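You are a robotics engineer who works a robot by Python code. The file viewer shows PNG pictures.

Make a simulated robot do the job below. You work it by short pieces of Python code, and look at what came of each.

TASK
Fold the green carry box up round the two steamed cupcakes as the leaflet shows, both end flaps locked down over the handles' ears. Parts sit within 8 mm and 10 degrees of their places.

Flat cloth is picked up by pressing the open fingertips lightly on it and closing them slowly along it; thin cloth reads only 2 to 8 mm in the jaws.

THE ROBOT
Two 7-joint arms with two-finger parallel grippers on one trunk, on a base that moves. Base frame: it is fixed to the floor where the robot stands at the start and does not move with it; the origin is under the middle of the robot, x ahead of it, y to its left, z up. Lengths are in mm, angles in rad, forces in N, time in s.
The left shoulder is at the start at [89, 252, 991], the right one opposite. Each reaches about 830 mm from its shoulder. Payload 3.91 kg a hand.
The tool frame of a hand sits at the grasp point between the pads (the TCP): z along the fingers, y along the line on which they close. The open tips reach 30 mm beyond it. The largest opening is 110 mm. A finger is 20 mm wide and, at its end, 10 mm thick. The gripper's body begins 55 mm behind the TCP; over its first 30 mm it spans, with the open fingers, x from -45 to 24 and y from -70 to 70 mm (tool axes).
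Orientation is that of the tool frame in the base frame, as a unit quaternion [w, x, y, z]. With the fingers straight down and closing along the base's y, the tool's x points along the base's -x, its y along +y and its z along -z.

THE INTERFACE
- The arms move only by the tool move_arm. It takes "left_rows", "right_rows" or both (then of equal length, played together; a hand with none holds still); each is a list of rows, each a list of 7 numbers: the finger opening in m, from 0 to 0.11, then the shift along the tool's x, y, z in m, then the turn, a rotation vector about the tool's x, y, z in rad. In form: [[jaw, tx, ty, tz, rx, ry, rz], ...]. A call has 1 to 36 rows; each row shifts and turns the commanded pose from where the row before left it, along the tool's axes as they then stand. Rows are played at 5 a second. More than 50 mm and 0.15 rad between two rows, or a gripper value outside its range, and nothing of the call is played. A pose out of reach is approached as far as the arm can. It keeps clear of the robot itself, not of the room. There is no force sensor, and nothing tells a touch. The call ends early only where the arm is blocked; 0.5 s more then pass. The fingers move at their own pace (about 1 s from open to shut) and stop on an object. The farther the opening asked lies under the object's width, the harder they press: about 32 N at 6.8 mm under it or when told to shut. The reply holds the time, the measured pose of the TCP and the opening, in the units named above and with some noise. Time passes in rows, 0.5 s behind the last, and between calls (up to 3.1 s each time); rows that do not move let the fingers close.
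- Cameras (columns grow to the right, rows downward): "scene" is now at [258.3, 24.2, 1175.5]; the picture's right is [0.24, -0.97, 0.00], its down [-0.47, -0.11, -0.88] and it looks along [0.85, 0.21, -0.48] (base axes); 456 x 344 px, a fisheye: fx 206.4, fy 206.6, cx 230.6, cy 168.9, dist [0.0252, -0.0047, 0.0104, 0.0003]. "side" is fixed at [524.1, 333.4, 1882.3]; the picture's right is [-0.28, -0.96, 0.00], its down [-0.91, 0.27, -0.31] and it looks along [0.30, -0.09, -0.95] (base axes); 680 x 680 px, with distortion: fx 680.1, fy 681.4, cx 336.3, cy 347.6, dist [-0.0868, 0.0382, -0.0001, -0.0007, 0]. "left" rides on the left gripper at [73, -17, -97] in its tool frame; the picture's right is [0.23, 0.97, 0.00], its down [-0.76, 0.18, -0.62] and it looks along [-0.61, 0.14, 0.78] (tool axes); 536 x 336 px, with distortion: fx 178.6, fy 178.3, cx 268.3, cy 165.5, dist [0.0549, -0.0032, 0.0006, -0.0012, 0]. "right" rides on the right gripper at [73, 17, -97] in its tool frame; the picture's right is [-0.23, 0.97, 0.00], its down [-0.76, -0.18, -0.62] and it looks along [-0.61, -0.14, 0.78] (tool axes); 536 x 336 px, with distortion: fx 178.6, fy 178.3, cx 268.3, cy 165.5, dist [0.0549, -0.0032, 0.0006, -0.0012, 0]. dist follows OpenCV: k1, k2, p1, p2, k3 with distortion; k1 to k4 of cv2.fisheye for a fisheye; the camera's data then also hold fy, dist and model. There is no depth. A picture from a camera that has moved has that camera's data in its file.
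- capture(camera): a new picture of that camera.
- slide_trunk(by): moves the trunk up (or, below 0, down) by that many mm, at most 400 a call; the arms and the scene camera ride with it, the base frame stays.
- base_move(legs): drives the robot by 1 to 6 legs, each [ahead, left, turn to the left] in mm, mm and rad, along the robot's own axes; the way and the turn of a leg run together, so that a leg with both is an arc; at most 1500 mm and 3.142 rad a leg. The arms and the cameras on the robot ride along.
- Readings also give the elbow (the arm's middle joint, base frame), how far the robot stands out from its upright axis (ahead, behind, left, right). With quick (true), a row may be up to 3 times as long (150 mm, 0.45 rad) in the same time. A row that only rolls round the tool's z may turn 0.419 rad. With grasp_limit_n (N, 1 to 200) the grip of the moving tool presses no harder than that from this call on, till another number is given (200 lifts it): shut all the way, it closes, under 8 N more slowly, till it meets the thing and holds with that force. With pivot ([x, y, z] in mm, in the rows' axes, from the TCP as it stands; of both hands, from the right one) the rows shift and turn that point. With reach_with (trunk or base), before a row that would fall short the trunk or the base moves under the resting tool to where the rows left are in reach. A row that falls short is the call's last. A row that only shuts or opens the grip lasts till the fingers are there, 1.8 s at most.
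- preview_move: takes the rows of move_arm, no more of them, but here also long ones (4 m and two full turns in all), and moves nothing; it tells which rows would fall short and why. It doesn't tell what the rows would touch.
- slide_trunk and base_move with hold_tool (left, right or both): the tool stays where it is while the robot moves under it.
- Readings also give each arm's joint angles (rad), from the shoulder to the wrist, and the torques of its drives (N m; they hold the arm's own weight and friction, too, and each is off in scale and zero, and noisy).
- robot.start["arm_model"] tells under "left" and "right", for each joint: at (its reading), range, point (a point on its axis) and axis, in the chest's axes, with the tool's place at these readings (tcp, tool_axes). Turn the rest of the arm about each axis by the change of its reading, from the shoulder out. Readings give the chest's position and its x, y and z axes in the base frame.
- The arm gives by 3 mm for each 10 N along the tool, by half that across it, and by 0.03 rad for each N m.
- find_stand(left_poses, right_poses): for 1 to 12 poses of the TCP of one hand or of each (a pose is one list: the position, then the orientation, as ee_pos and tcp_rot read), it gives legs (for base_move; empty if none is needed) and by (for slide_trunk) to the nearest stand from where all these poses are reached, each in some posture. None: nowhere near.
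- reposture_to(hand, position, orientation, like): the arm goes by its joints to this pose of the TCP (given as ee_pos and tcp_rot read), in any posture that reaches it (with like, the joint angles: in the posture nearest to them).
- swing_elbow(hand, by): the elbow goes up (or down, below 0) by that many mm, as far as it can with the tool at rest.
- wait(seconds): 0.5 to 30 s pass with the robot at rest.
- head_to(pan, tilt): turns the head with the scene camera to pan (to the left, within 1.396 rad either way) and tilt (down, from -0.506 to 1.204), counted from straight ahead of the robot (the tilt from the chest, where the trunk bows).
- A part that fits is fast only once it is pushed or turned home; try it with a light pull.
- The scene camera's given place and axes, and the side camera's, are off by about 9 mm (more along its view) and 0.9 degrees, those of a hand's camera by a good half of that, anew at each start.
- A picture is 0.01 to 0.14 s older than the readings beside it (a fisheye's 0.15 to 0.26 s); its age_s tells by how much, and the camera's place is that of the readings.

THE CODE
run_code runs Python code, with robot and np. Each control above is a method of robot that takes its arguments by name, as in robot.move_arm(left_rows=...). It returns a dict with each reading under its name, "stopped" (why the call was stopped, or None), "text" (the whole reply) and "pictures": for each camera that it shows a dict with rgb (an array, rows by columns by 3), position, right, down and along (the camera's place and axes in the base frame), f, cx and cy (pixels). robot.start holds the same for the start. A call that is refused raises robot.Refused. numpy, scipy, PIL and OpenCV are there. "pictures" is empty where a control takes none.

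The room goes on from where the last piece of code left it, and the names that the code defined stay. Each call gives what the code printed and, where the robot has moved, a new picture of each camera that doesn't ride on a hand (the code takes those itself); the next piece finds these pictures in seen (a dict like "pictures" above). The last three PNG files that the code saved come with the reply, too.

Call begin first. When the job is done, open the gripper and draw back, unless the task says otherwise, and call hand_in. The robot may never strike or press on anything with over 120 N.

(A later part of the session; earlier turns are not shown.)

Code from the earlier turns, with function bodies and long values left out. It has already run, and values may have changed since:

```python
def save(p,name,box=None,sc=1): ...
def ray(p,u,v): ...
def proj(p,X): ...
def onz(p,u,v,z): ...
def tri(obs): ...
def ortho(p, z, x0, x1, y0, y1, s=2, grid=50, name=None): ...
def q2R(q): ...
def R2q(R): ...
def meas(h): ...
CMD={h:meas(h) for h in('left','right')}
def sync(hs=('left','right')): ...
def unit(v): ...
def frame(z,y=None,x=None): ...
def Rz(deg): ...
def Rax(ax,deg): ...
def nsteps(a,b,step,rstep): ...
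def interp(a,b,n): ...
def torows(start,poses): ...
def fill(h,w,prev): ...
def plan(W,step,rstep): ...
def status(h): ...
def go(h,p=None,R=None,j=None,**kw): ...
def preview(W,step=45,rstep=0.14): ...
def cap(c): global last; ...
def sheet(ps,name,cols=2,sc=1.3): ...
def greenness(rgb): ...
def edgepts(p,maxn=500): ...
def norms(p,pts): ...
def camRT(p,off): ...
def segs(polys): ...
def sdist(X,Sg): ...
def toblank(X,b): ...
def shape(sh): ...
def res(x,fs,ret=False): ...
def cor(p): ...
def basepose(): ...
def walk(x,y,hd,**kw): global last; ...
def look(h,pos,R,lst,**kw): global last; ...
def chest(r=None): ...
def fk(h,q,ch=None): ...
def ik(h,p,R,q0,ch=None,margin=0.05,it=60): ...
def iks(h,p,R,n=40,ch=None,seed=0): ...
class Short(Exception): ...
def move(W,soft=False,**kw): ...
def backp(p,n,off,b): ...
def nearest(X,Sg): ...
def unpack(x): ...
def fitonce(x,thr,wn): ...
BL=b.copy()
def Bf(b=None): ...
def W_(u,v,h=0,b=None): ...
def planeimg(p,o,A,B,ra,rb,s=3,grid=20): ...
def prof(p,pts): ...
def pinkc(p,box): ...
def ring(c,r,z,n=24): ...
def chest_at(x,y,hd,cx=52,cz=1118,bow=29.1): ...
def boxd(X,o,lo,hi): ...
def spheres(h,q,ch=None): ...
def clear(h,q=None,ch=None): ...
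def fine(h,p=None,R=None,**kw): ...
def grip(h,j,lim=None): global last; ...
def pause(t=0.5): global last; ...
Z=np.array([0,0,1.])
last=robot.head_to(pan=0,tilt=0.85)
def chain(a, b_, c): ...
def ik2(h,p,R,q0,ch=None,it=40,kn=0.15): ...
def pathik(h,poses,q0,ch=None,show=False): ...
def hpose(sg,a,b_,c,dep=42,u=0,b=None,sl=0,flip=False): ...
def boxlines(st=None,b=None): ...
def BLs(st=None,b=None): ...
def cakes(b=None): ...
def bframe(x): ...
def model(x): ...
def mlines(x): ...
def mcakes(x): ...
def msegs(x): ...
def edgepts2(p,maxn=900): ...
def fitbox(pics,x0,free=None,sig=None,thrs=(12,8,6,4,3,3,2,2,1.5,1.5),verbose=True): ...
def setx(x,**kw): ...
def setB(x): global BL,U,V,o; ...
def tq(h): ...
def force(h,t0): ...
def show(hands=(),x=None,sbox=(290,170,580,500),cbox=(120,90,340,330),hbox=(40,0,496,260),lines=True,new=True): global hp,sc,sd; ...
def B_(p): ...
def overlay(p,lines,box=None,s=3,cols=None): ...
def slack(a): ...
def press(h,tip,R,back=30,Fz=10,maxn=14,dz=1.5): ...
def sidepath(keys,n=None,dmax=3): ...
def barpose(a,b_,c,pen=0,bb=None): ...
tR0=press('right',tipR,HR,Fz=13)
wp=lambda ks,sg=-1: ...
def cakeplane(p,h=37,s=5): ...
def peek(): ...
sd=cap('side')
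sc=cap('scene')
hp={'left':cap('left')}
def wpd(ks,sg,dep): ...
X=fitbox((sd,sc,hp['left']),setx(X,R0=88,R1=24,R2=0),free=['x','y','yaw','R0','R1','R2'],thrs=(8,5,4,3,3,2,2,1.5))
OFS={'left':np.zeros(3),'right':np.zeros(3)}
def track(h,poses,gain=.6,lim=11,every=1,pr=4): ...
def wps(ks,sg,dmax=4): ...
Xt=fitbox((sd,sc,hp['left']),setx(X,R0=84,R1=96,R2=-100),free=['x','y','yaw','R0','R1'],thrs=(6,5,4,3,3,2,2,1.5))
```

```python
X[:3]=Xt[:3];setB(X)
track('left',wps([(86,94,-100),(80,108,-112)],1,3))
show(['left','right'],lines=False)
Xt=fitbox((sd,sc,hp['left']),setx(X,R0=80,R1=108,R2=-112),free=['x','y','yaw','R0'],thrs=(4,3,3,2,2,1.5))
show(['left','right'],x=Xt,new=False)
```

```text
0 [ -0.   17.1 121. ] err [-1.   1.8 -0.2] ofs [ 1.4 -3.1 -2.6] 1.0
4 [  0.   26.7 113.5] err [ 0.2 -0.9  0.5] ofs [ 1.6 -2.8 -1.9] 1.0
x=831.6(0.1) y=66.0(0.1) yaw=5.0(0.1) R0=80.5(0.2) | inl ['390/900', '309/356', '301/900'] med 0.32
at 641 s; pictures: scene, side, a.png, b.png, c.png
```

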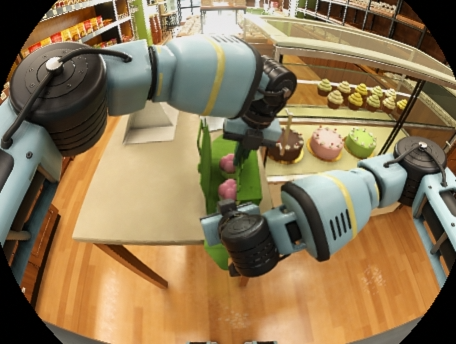

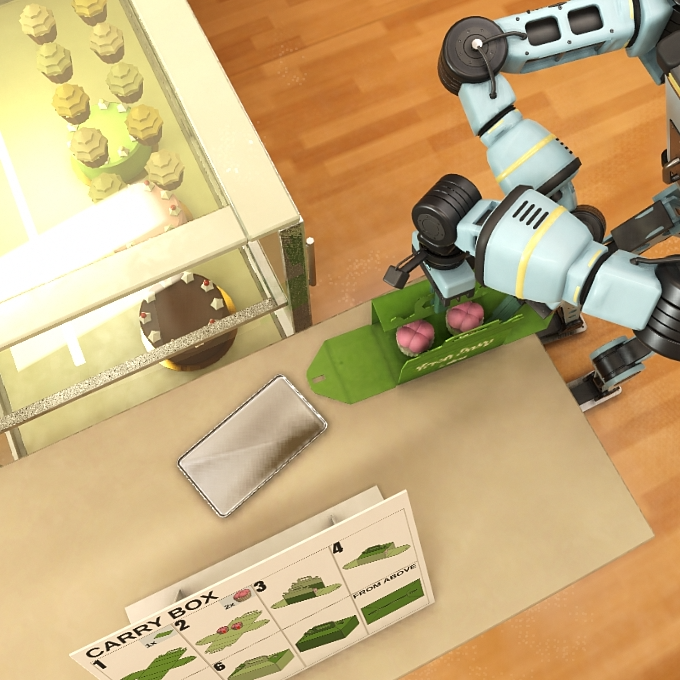

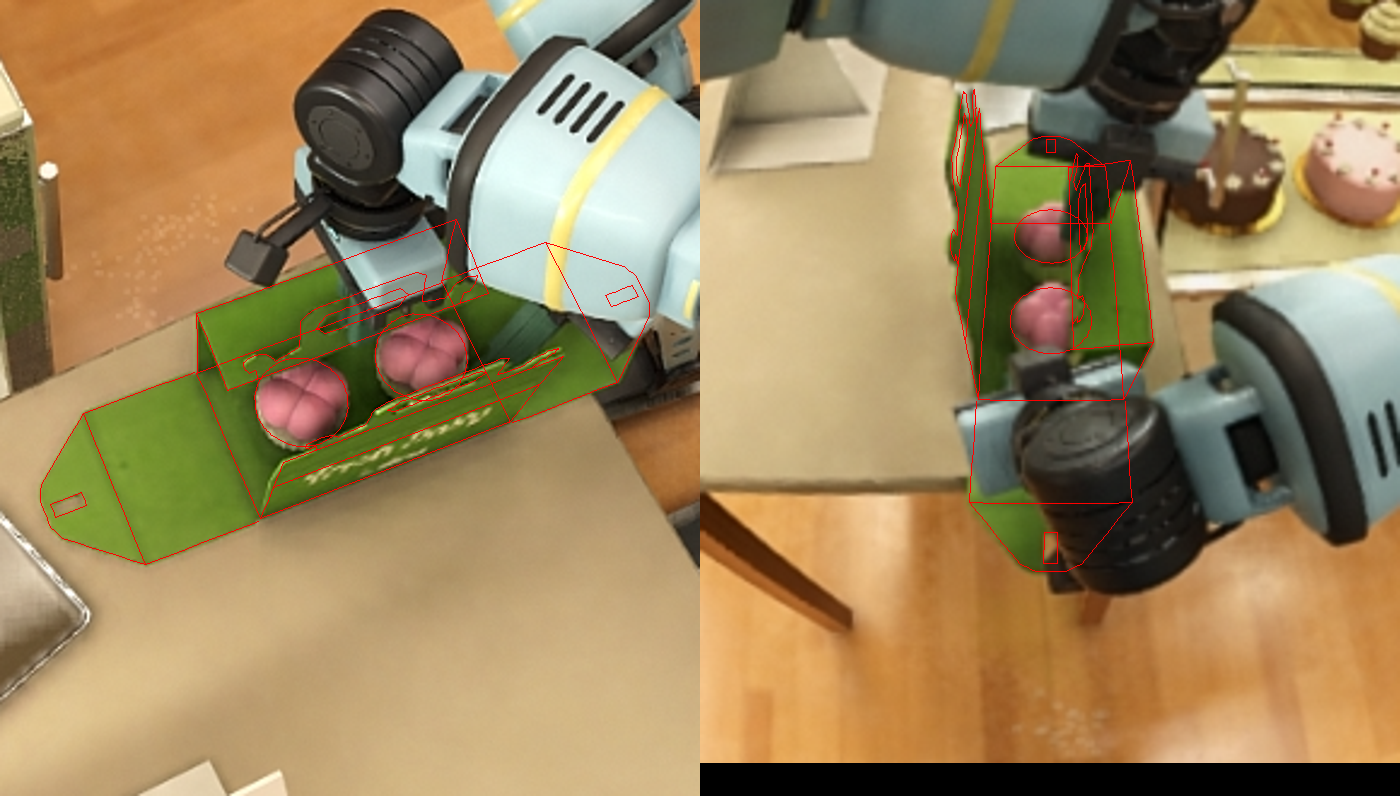

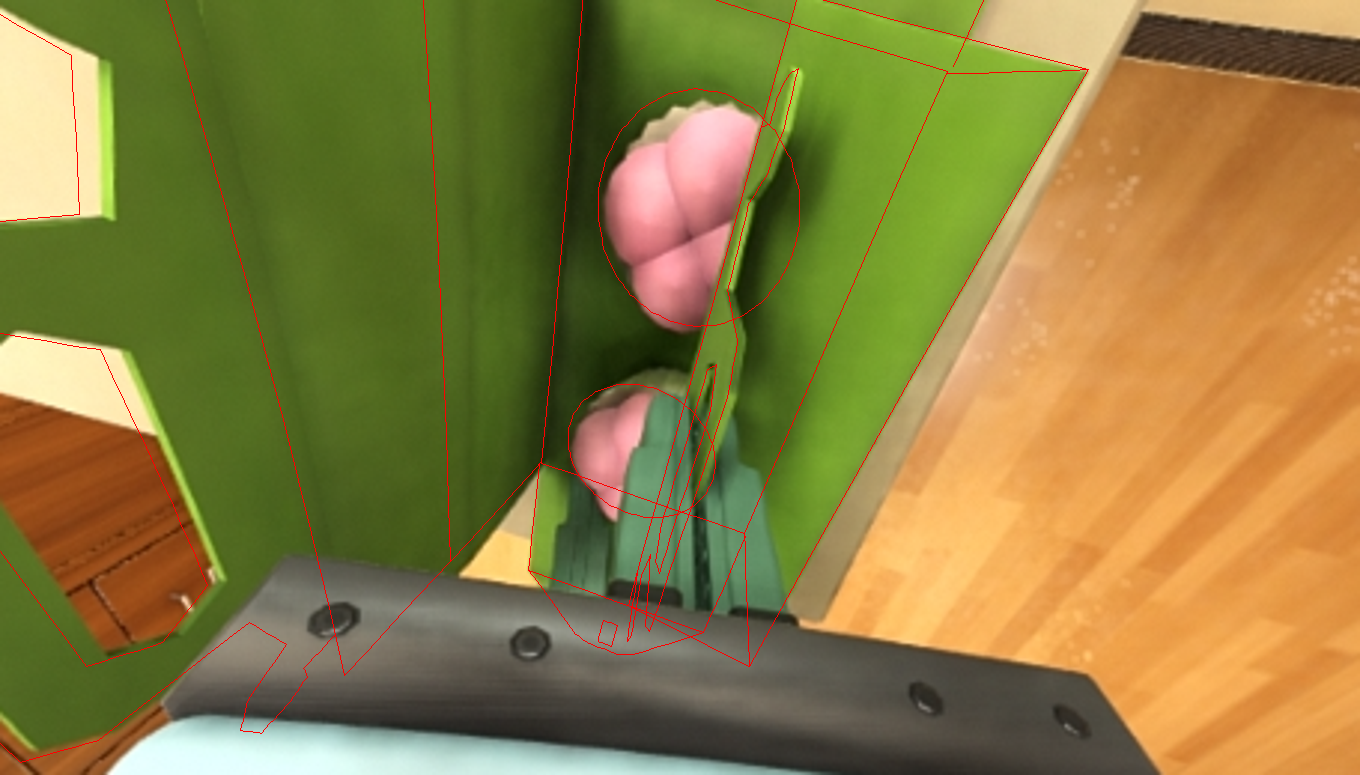

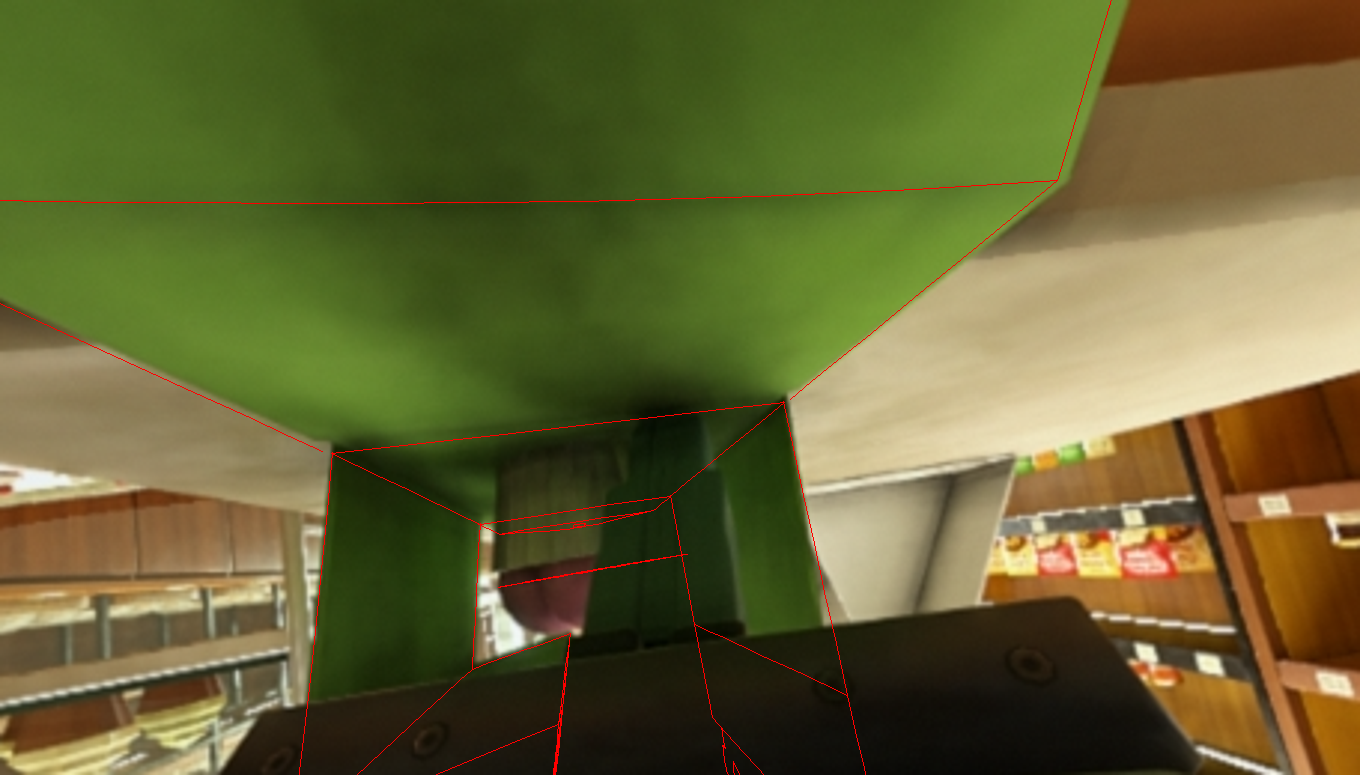

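```python
X[:3]=Xt[:3];setB(X)
pause(30);pause(30);pause(20)
track('left',wps([(80,108,-112),(86,85,-87)],1,5))
print(grip('left',44));pause(1)
go('left',CMD['left'][0]+Z*50,step=15)
show(['left','right'],lines=False)
for k in [(86,84,-86),(84,80,-82)]:
    Xt=fitbox((sd,sc,hp['left']),setx(X,R0=k[0],R1=k[1],R2=k[2]),free=['x','y','yaw','R0','R1','R2','L0'],thrs=(8,6,4,3,3,2,2,1.5))
show(['left','right'],x=Xt,new=False)
```

```text
0 [ -0.   23.5 117.2] err [ 0.5 -0.8 -1.8] ofs [ 1.3 -2.3 -0.8] 1.0
4 [  0.   12.5 131.7] err [-0.2  0.7  1.2] ofs [ 1.  -1.3 -0.2] 1.0
43.9
left: pos [ 845.3   68.4 1002.1] err [ 0.4  2.1 -1.2] roterr [-0.1  0.  -0.2] jaw 43.9 q [2.5, -0.02, -1.99, 1.14, -1.06, 1.48, 1.02] elbow [633.9, -132.2, 1227.0]
x=832.5(0.2) y=63.9(0.1) yaw=5.3(0.1) R0=85.7(0.2) R1=80.3(2.2) R2=-79.6(4.2) L0=88.5(0.1) | inl ['392/900', '344/424', '718/886'] med 0.34
x=832.5(0.2) y=63.9(0.1) yaw=5.3(0.1) R0=85.7(0.2) R1=72.8(1.9) R2=-80.3(3.6) L0=88.5(0.1) | inl ['393/900', '346/424', '719/886'] med 0.34
at 727 s; pictures: scene, side, a.png, b.png, c.png
```

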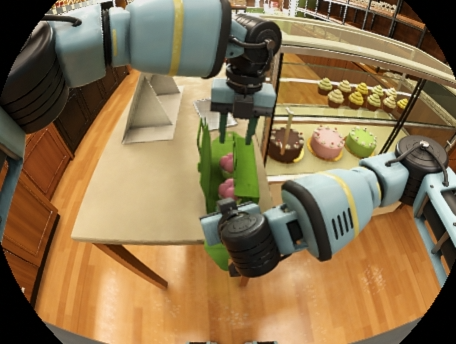

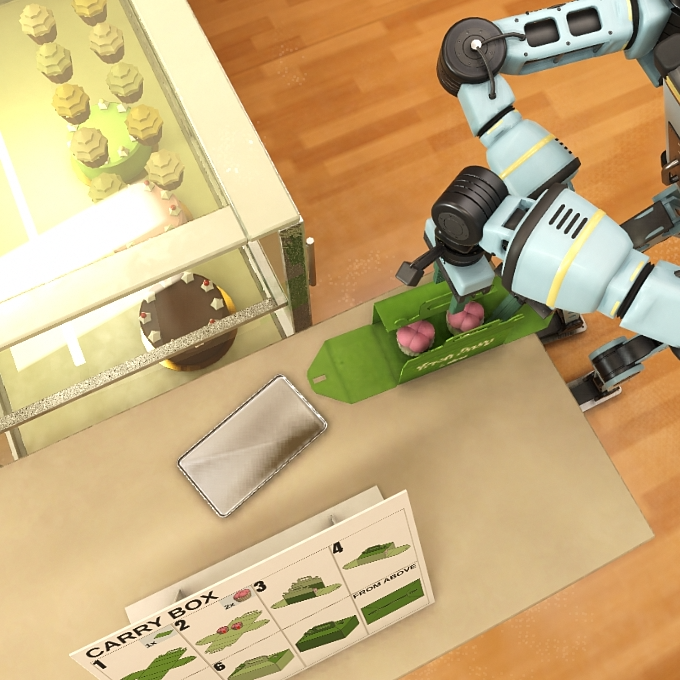

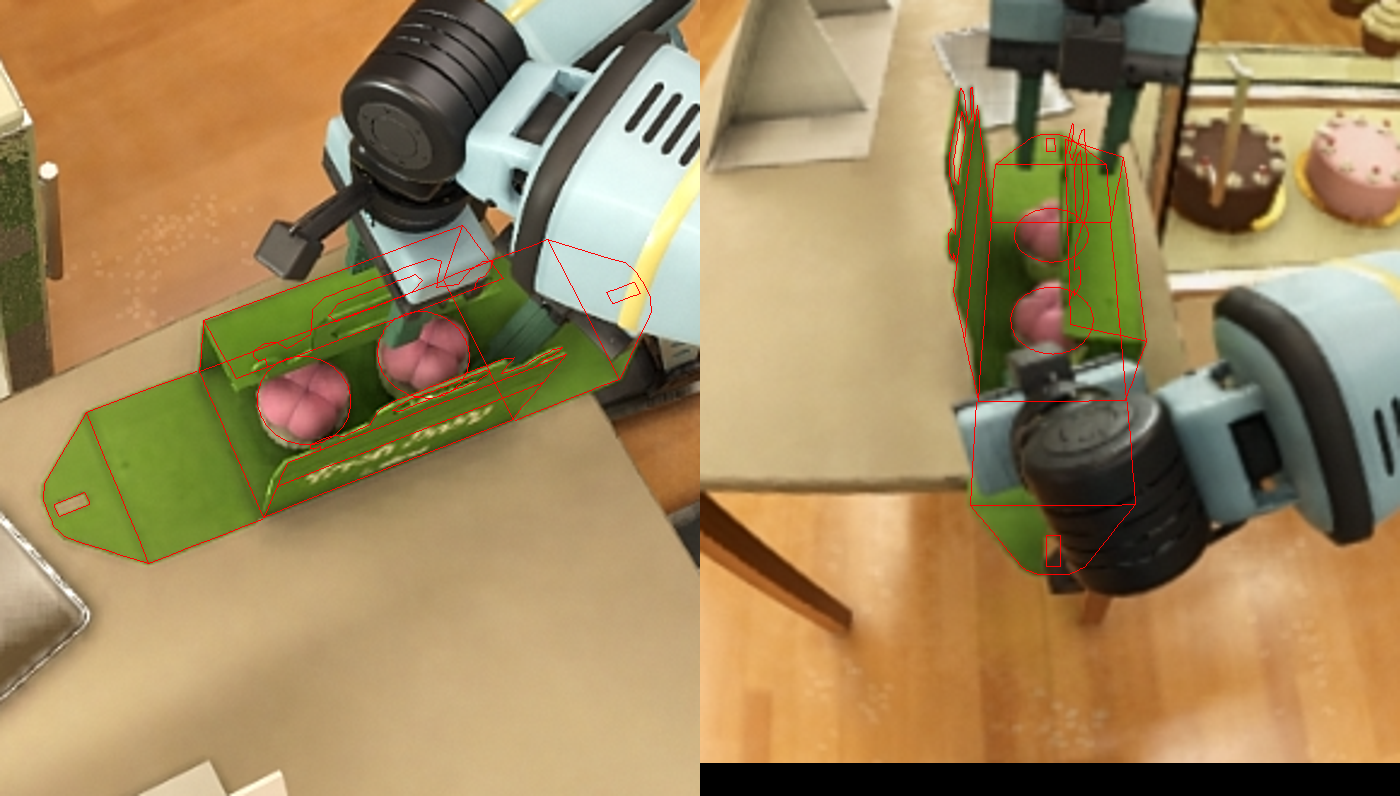

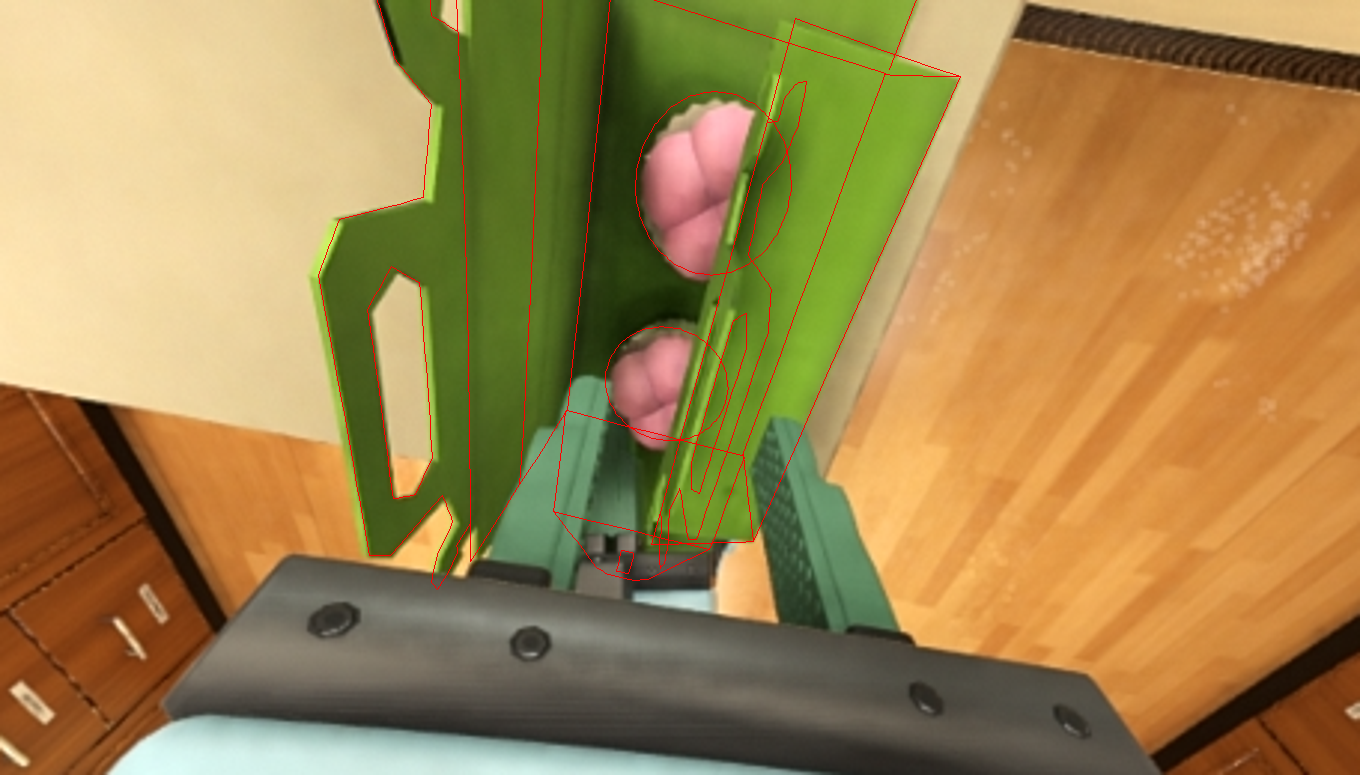

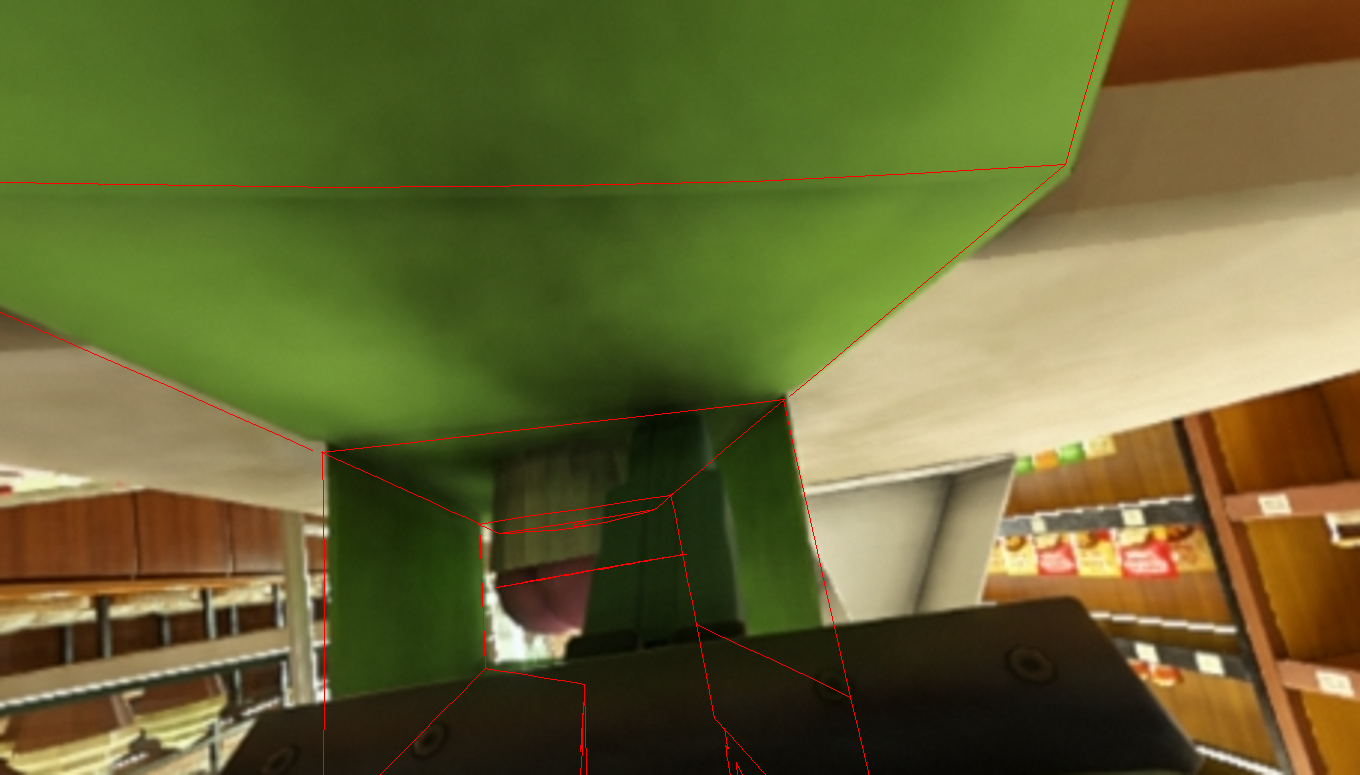

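```python
import inspect
print(X, BL)
print(status('left'), status('right'))
```

```text
[831.6  66.    5.    0.8   0.1   0.   87.5  25.6  -1.   89.    0.   -1.
   0.    0.    0.    0. ] [831.6  66.   87.8 821. ]
left: pos [ 845.3   68.4 1002.1] err [ 0.4  2.1 -1.2] roterr [-0.1  0.  -0.2] jaw 43.9 q [2.5, -0.02, -1.99, 1.14, -1.06, 1.48, 1.02] elbow [633.9, -132.2, 1227.0] right: pos [822.9 -38.8 848.1] err [-1.1 -1.4  2.9] roterr [ 0.  -0.9  0.3] jaw 0.1 q [1.99, 0.27, -1.9, 2.12, -2.66, 1.38, -1.4] elbow [1164.4, -67.4, 1063.6]
at 727 s; pictures: none, as the robot has not moved
```

```python
print(Xt)
X=setx(X,R0=85.7,R1=84,R2=-82,L0=88.5)
X[:3]=[832.5,63.9,5.3];setB(X)
p,R=meas('left');print(B_(p),R)
pt,Rt=hpose(-1,88.5,0,-1,dep=85,flip=True)
print(B_(pt),Rt)
W={'left':[(W_(*B_(p)[:2],240),R,30),(W_(0,-58,240),Rt,30),(pt,Rt,30)]}
print(preview(W))
```

```text
[832.5  63.9   5.3   0.8   0.1   0.   85.7  72.8 -80.3  88.5   0.   -1.
   0.    0.    0.    0. ]
[  3.3  13.2 181.1] [[-0.1  1.  -0.1]
 [ 1.   0.1 -0. ]
 [ 0.  -0.1 -1. ]]
[  0.  -63.5 219.2] [[-0.1  1.   0. ]
 [ 1.   0.1  0. ]
 [ 0.   0.  -1. ]]
every row is in reach
{'stopped': None, 'text': 'every row is in reach', 'every row is in reach': '', 'pictures': {}}
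at 727 s; pictures: scene, side
```

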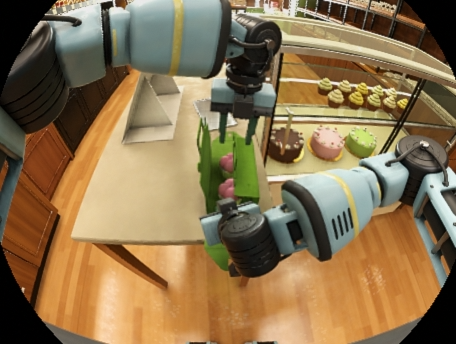

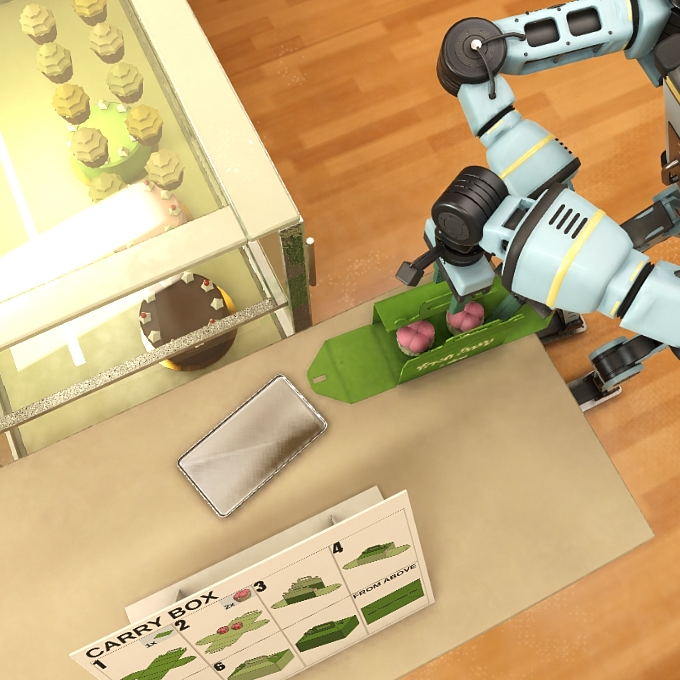

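```python
pt,Rt=hpose(-1,88.5,0,-1,dep=100,flip=True)
move({'left':[(W_(*B_(p)[:2],240),R,30),(W_(0,-58,240),Rt,30),(pt,Rt,30)]},step=20)
show(('left',))
Xt=fitbox([sd,sc,hp['left']],X,free=['x','y','yaw','L0','L1','L2','R0','R1','R2'],thrs=(5,4,3,3,2,2,1.5,1.5),sig={'x':3,'y':3,'yaw':2,'L0':3,'L1':3,'L2':3,'R0':3,'R1':5,'R2':5})
show(('left',),x=Xt,new=False)
print(force('right',tR0))
```

```text
left: pos [ 767.6   59.4 1054.9] err [-1.   1.4 -0.3] roterr [-0.3 -0.1  0.1] jaw 29.6 q [2.58, 0.27, -1.94, 1.34, -1.02, 1.45, 0.96] elbow [541.1, -159.1, 1253.5]
x=832.0(0.2) y=64.8(0.3) yaw=5.3(0.1) L0=87.8(0.3) L1=2.4(0.8) L2=-1.8(1.2) R0=87.1(0.2) R1=81.6(2.4) R2=-84.3(3.8) | inl ['392/900', '346/410', '497/540'] med 0.33
[ -0.9   0.  -13.8]
at 729 s; pictures: scene, side, a.png, b.png
```

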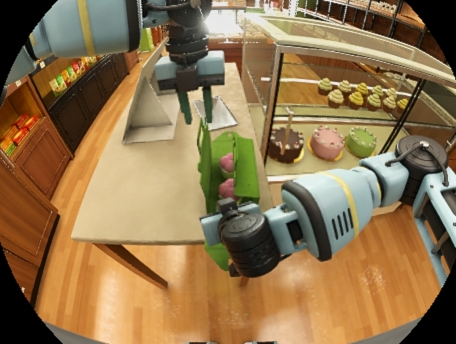

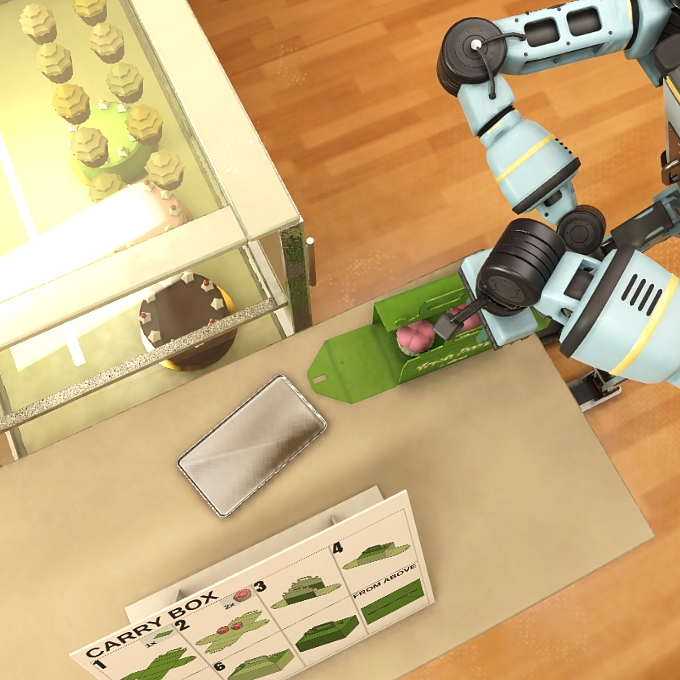

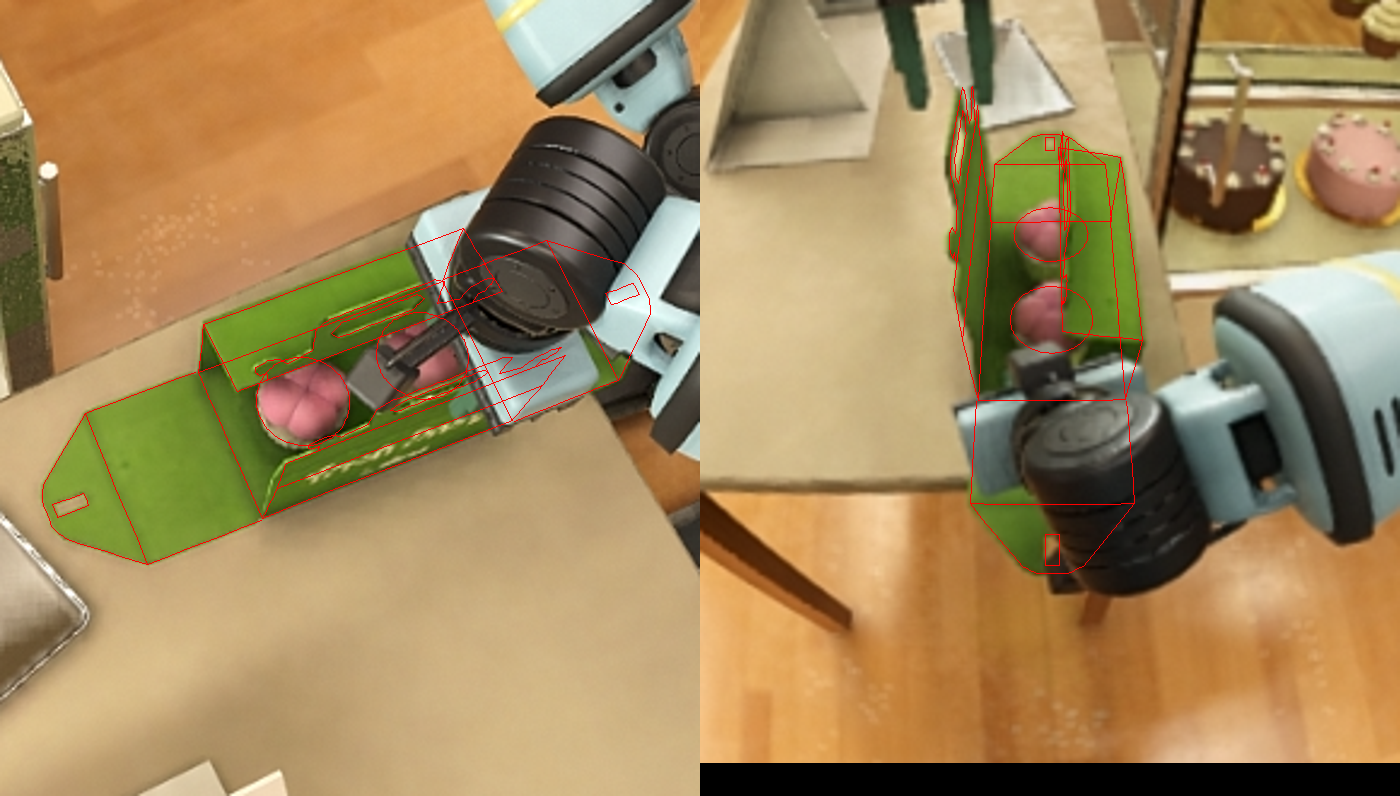

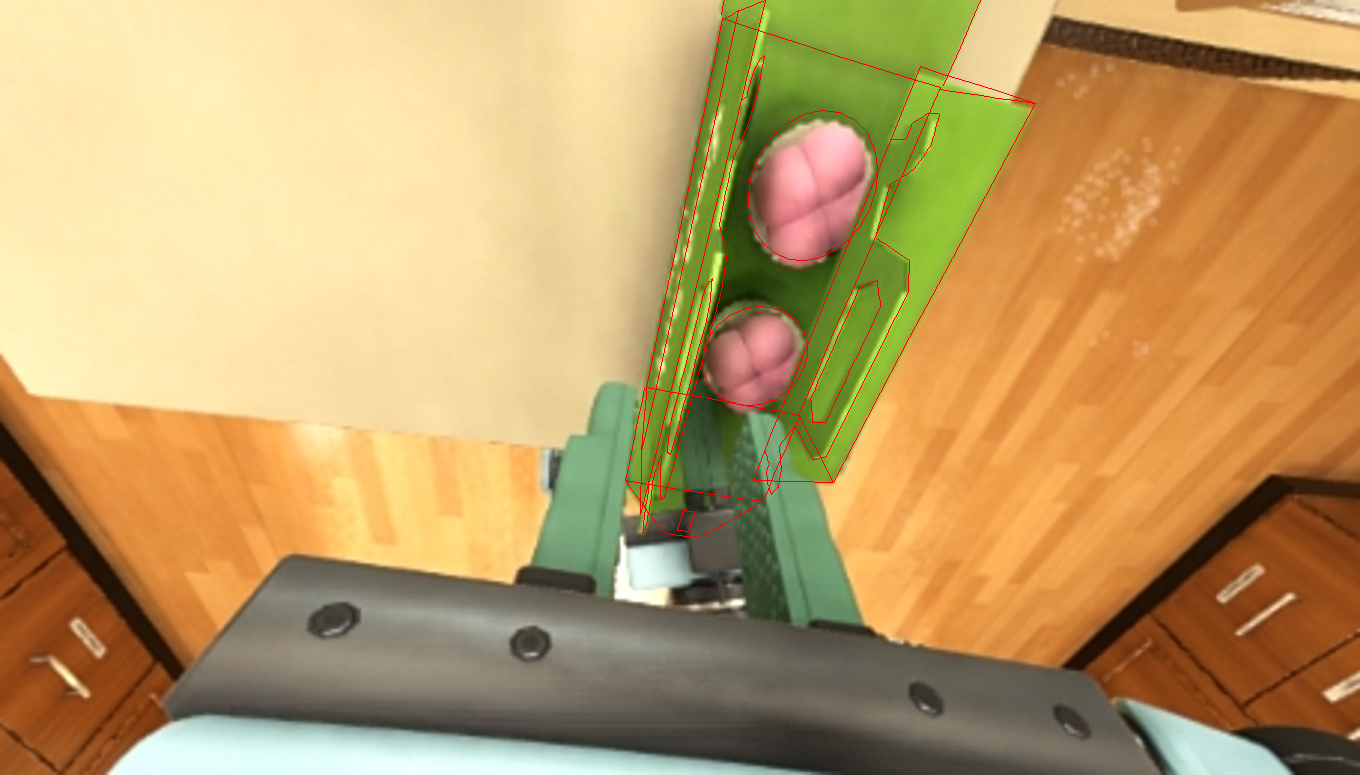

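```python
X=Xt.copy();X[:3]=[832.2,64.5,5.3];setB(X)
k0=(88,2,-1)
for dep in (80,60):
    pt,Rt=hpose(-1,*k0,dep=dep,flip=True);go('left',pt,Rt,step=10)
e=meas('left')[0]-pt
pt,Rt=hpose(-1,*k0,dep=9,flip=True);go('left',pt-e*.7,Rt,step=10)
print(B_(meas('left')[0]),B_(pt))
show(('left',))
```

```text
left: pos [ 770.6   60.3 1036. ] err [-1.4  1.4  0.8] roterr [-0.1  0.   0. ] jaw 29.6 q [2.56, 0.25, -1.96, 1.35, -1.05, 1.44, 0.97] elbow [547.2, -155.0, 1247.6]
left: pos [ 772.8   60.6 1013.7] err [ 0.5  1.7 -1.5] roterr [ 0.  -0.2  0. ] jaw 29.6 q [2.54, 0.26, -1.97, 1.38, -1.07, 1.4, 0.99] elbow [546.9, -148.1, 1238.9]
left: pos [772.8  58.1 964.4] err [-0.   0.2 -0.9] roterr [-0.1  0.   0. ] jaw 29.6 q [2.47, 0.26, -2.0, 1.42, -1.13, 1.31, 1.02] elbow [544.2, -143.5, 1215.8]
[ -0.9 -59.7 143.4] [ -0.  -59.3 143.2]
at 733 s; pictures: scene, side, a.png, b.png
```

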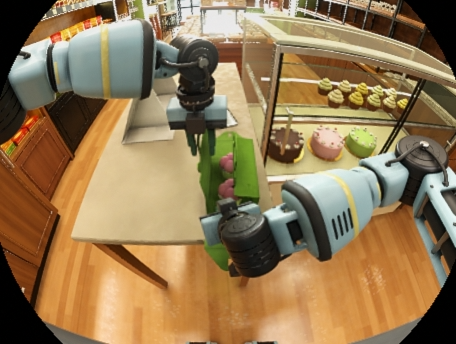

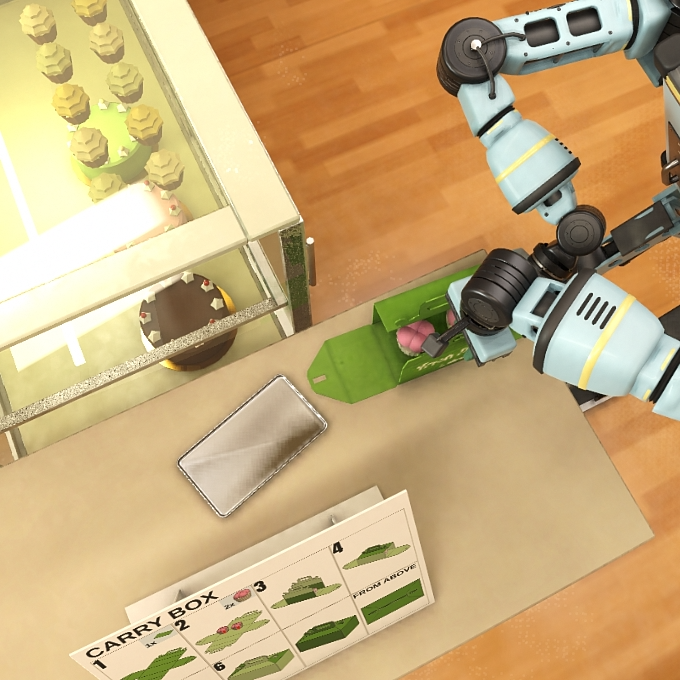

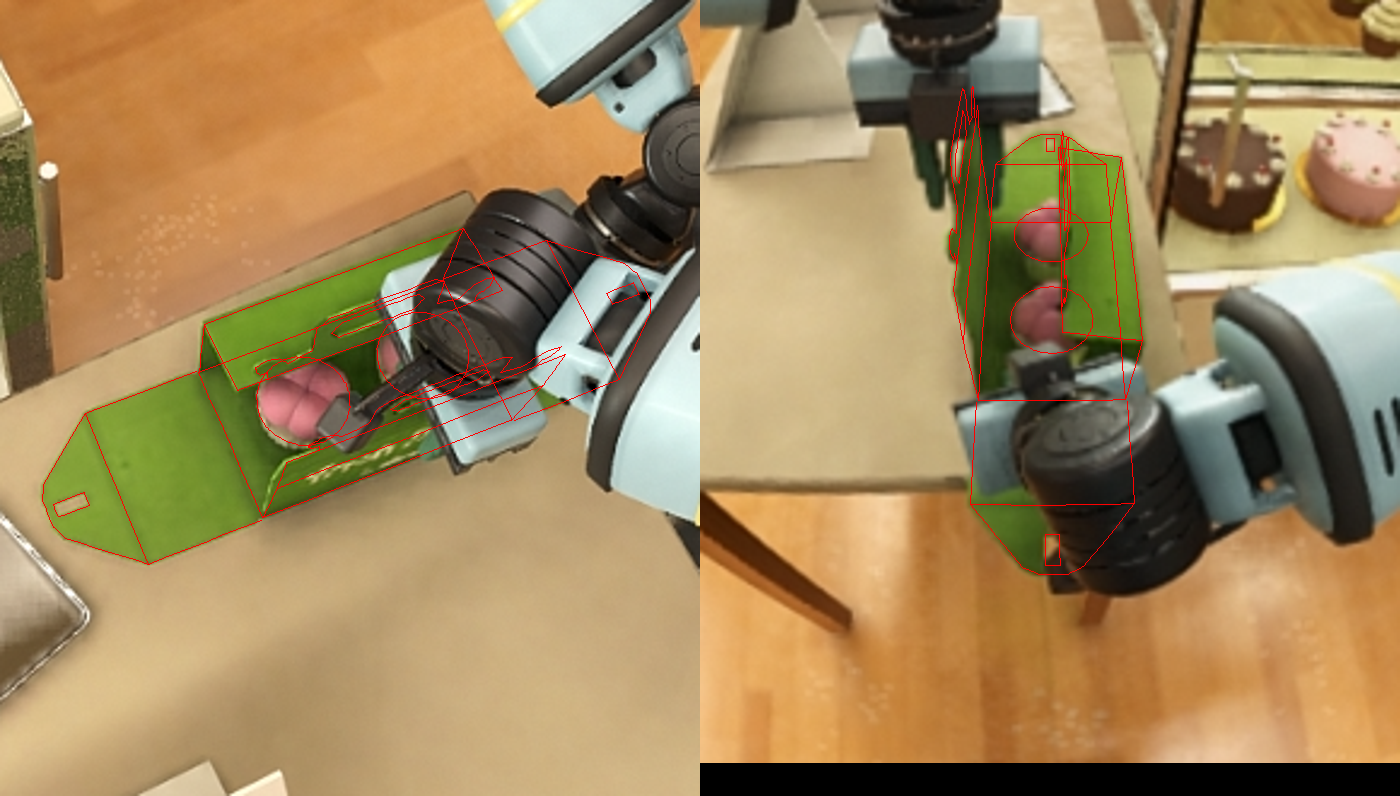

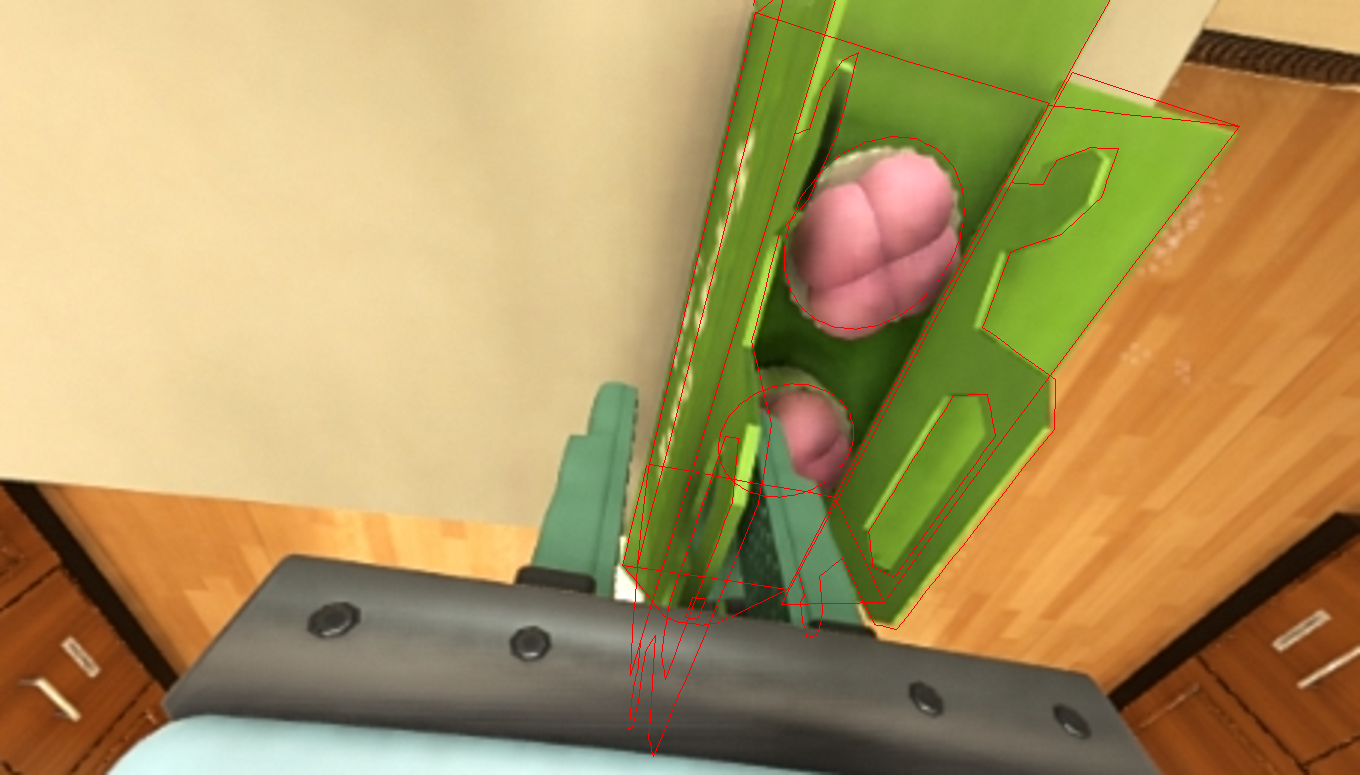

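```python
print(grip('left',0,25))
OFS['left'][:]=-e*.7
track('left',wpd([k0,(90,2,0),(90,14,0),(84,28,0)],-1,9))
show(('left',),x=setx(X,L0=84,L1=28,L2=0))
print(force('right',tR0))
```

```text
1.6
0 [ -0.  -54.1 143.3] err [-0.5 -0.6  1.9] ofs [-0.1 -0.8 -0.1] 1.6
4 [  0.  -43.5 142. ] err [-1.   0.3  0.1] ofs [-0.2 -0.8 -2.4] 1.6
8 [  0.  -40.8 140.1] err [ 0.1 -0.2  0.4] ofs [ 0.3  1.5 -3.7] 1.6
11 [ -0.  -40.8 138.2] err [-1.5 -0.7  0.2] ofs [ 1.2  0.5 -5.5] 1.6
[  1.2  -1.6 -11.2]
at 741 s; pictures: scene, side, a.png, b.png
```

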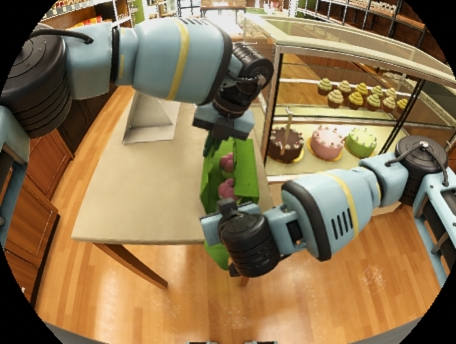

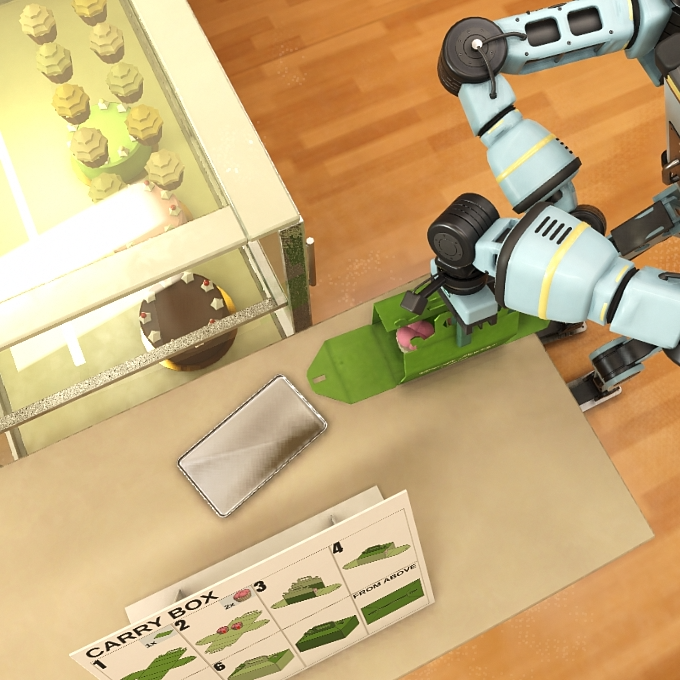

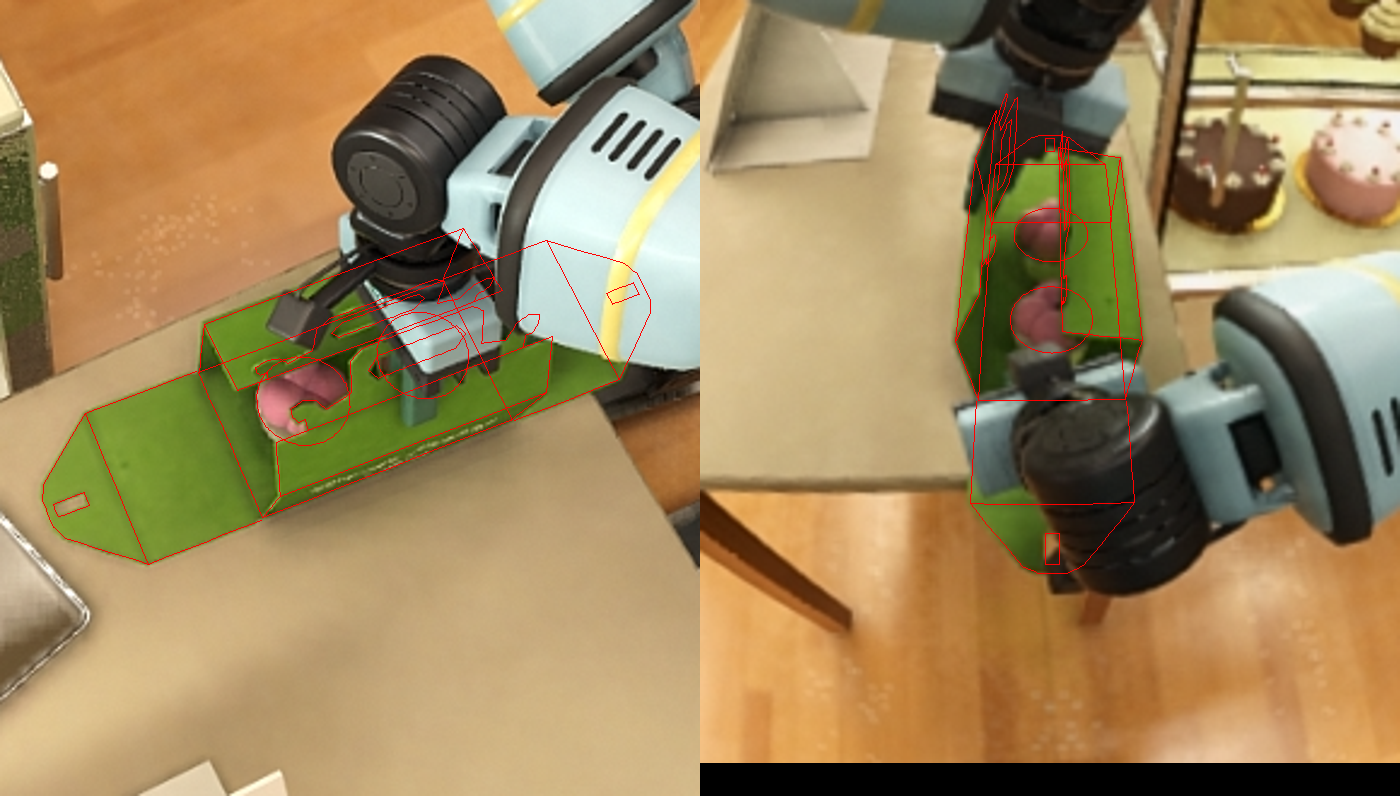

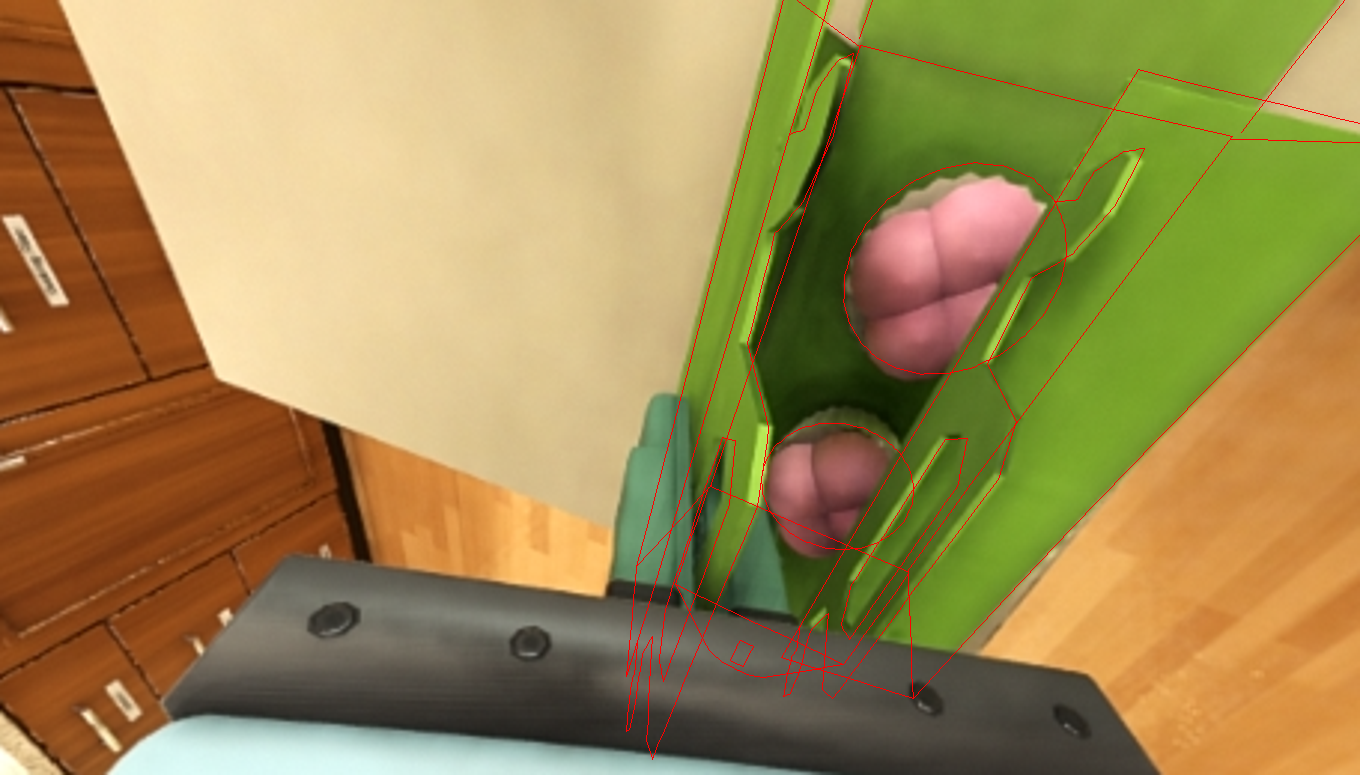

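```python
track('left',wpd([(84,28,0),(77,43,0)],-1,9))
pause(15)
show(('left',),x=setx(X,L0=77,L1=43,L2=0))
print(force('right',tR0))
```

```text
0 [  0.  -41.1 137.5] err [0.2 0.2 0.6] ofs [ 1.1  0.4 -5.8] 1.6
4 [ -0.  -42.2 133.8] err [-0.3  1.3  0. ] ofs [ 0.8 -1.2 -6.5] 1.6
5 [  0.  -42.5 132.7] err [-0.4  0.  -0.3] ofs [ 1.  -1.2 -6.3] 1.6
[  0.2  -0.5 -12.8]
at 759 s; pictures: scene, side, a.png, b.png
```

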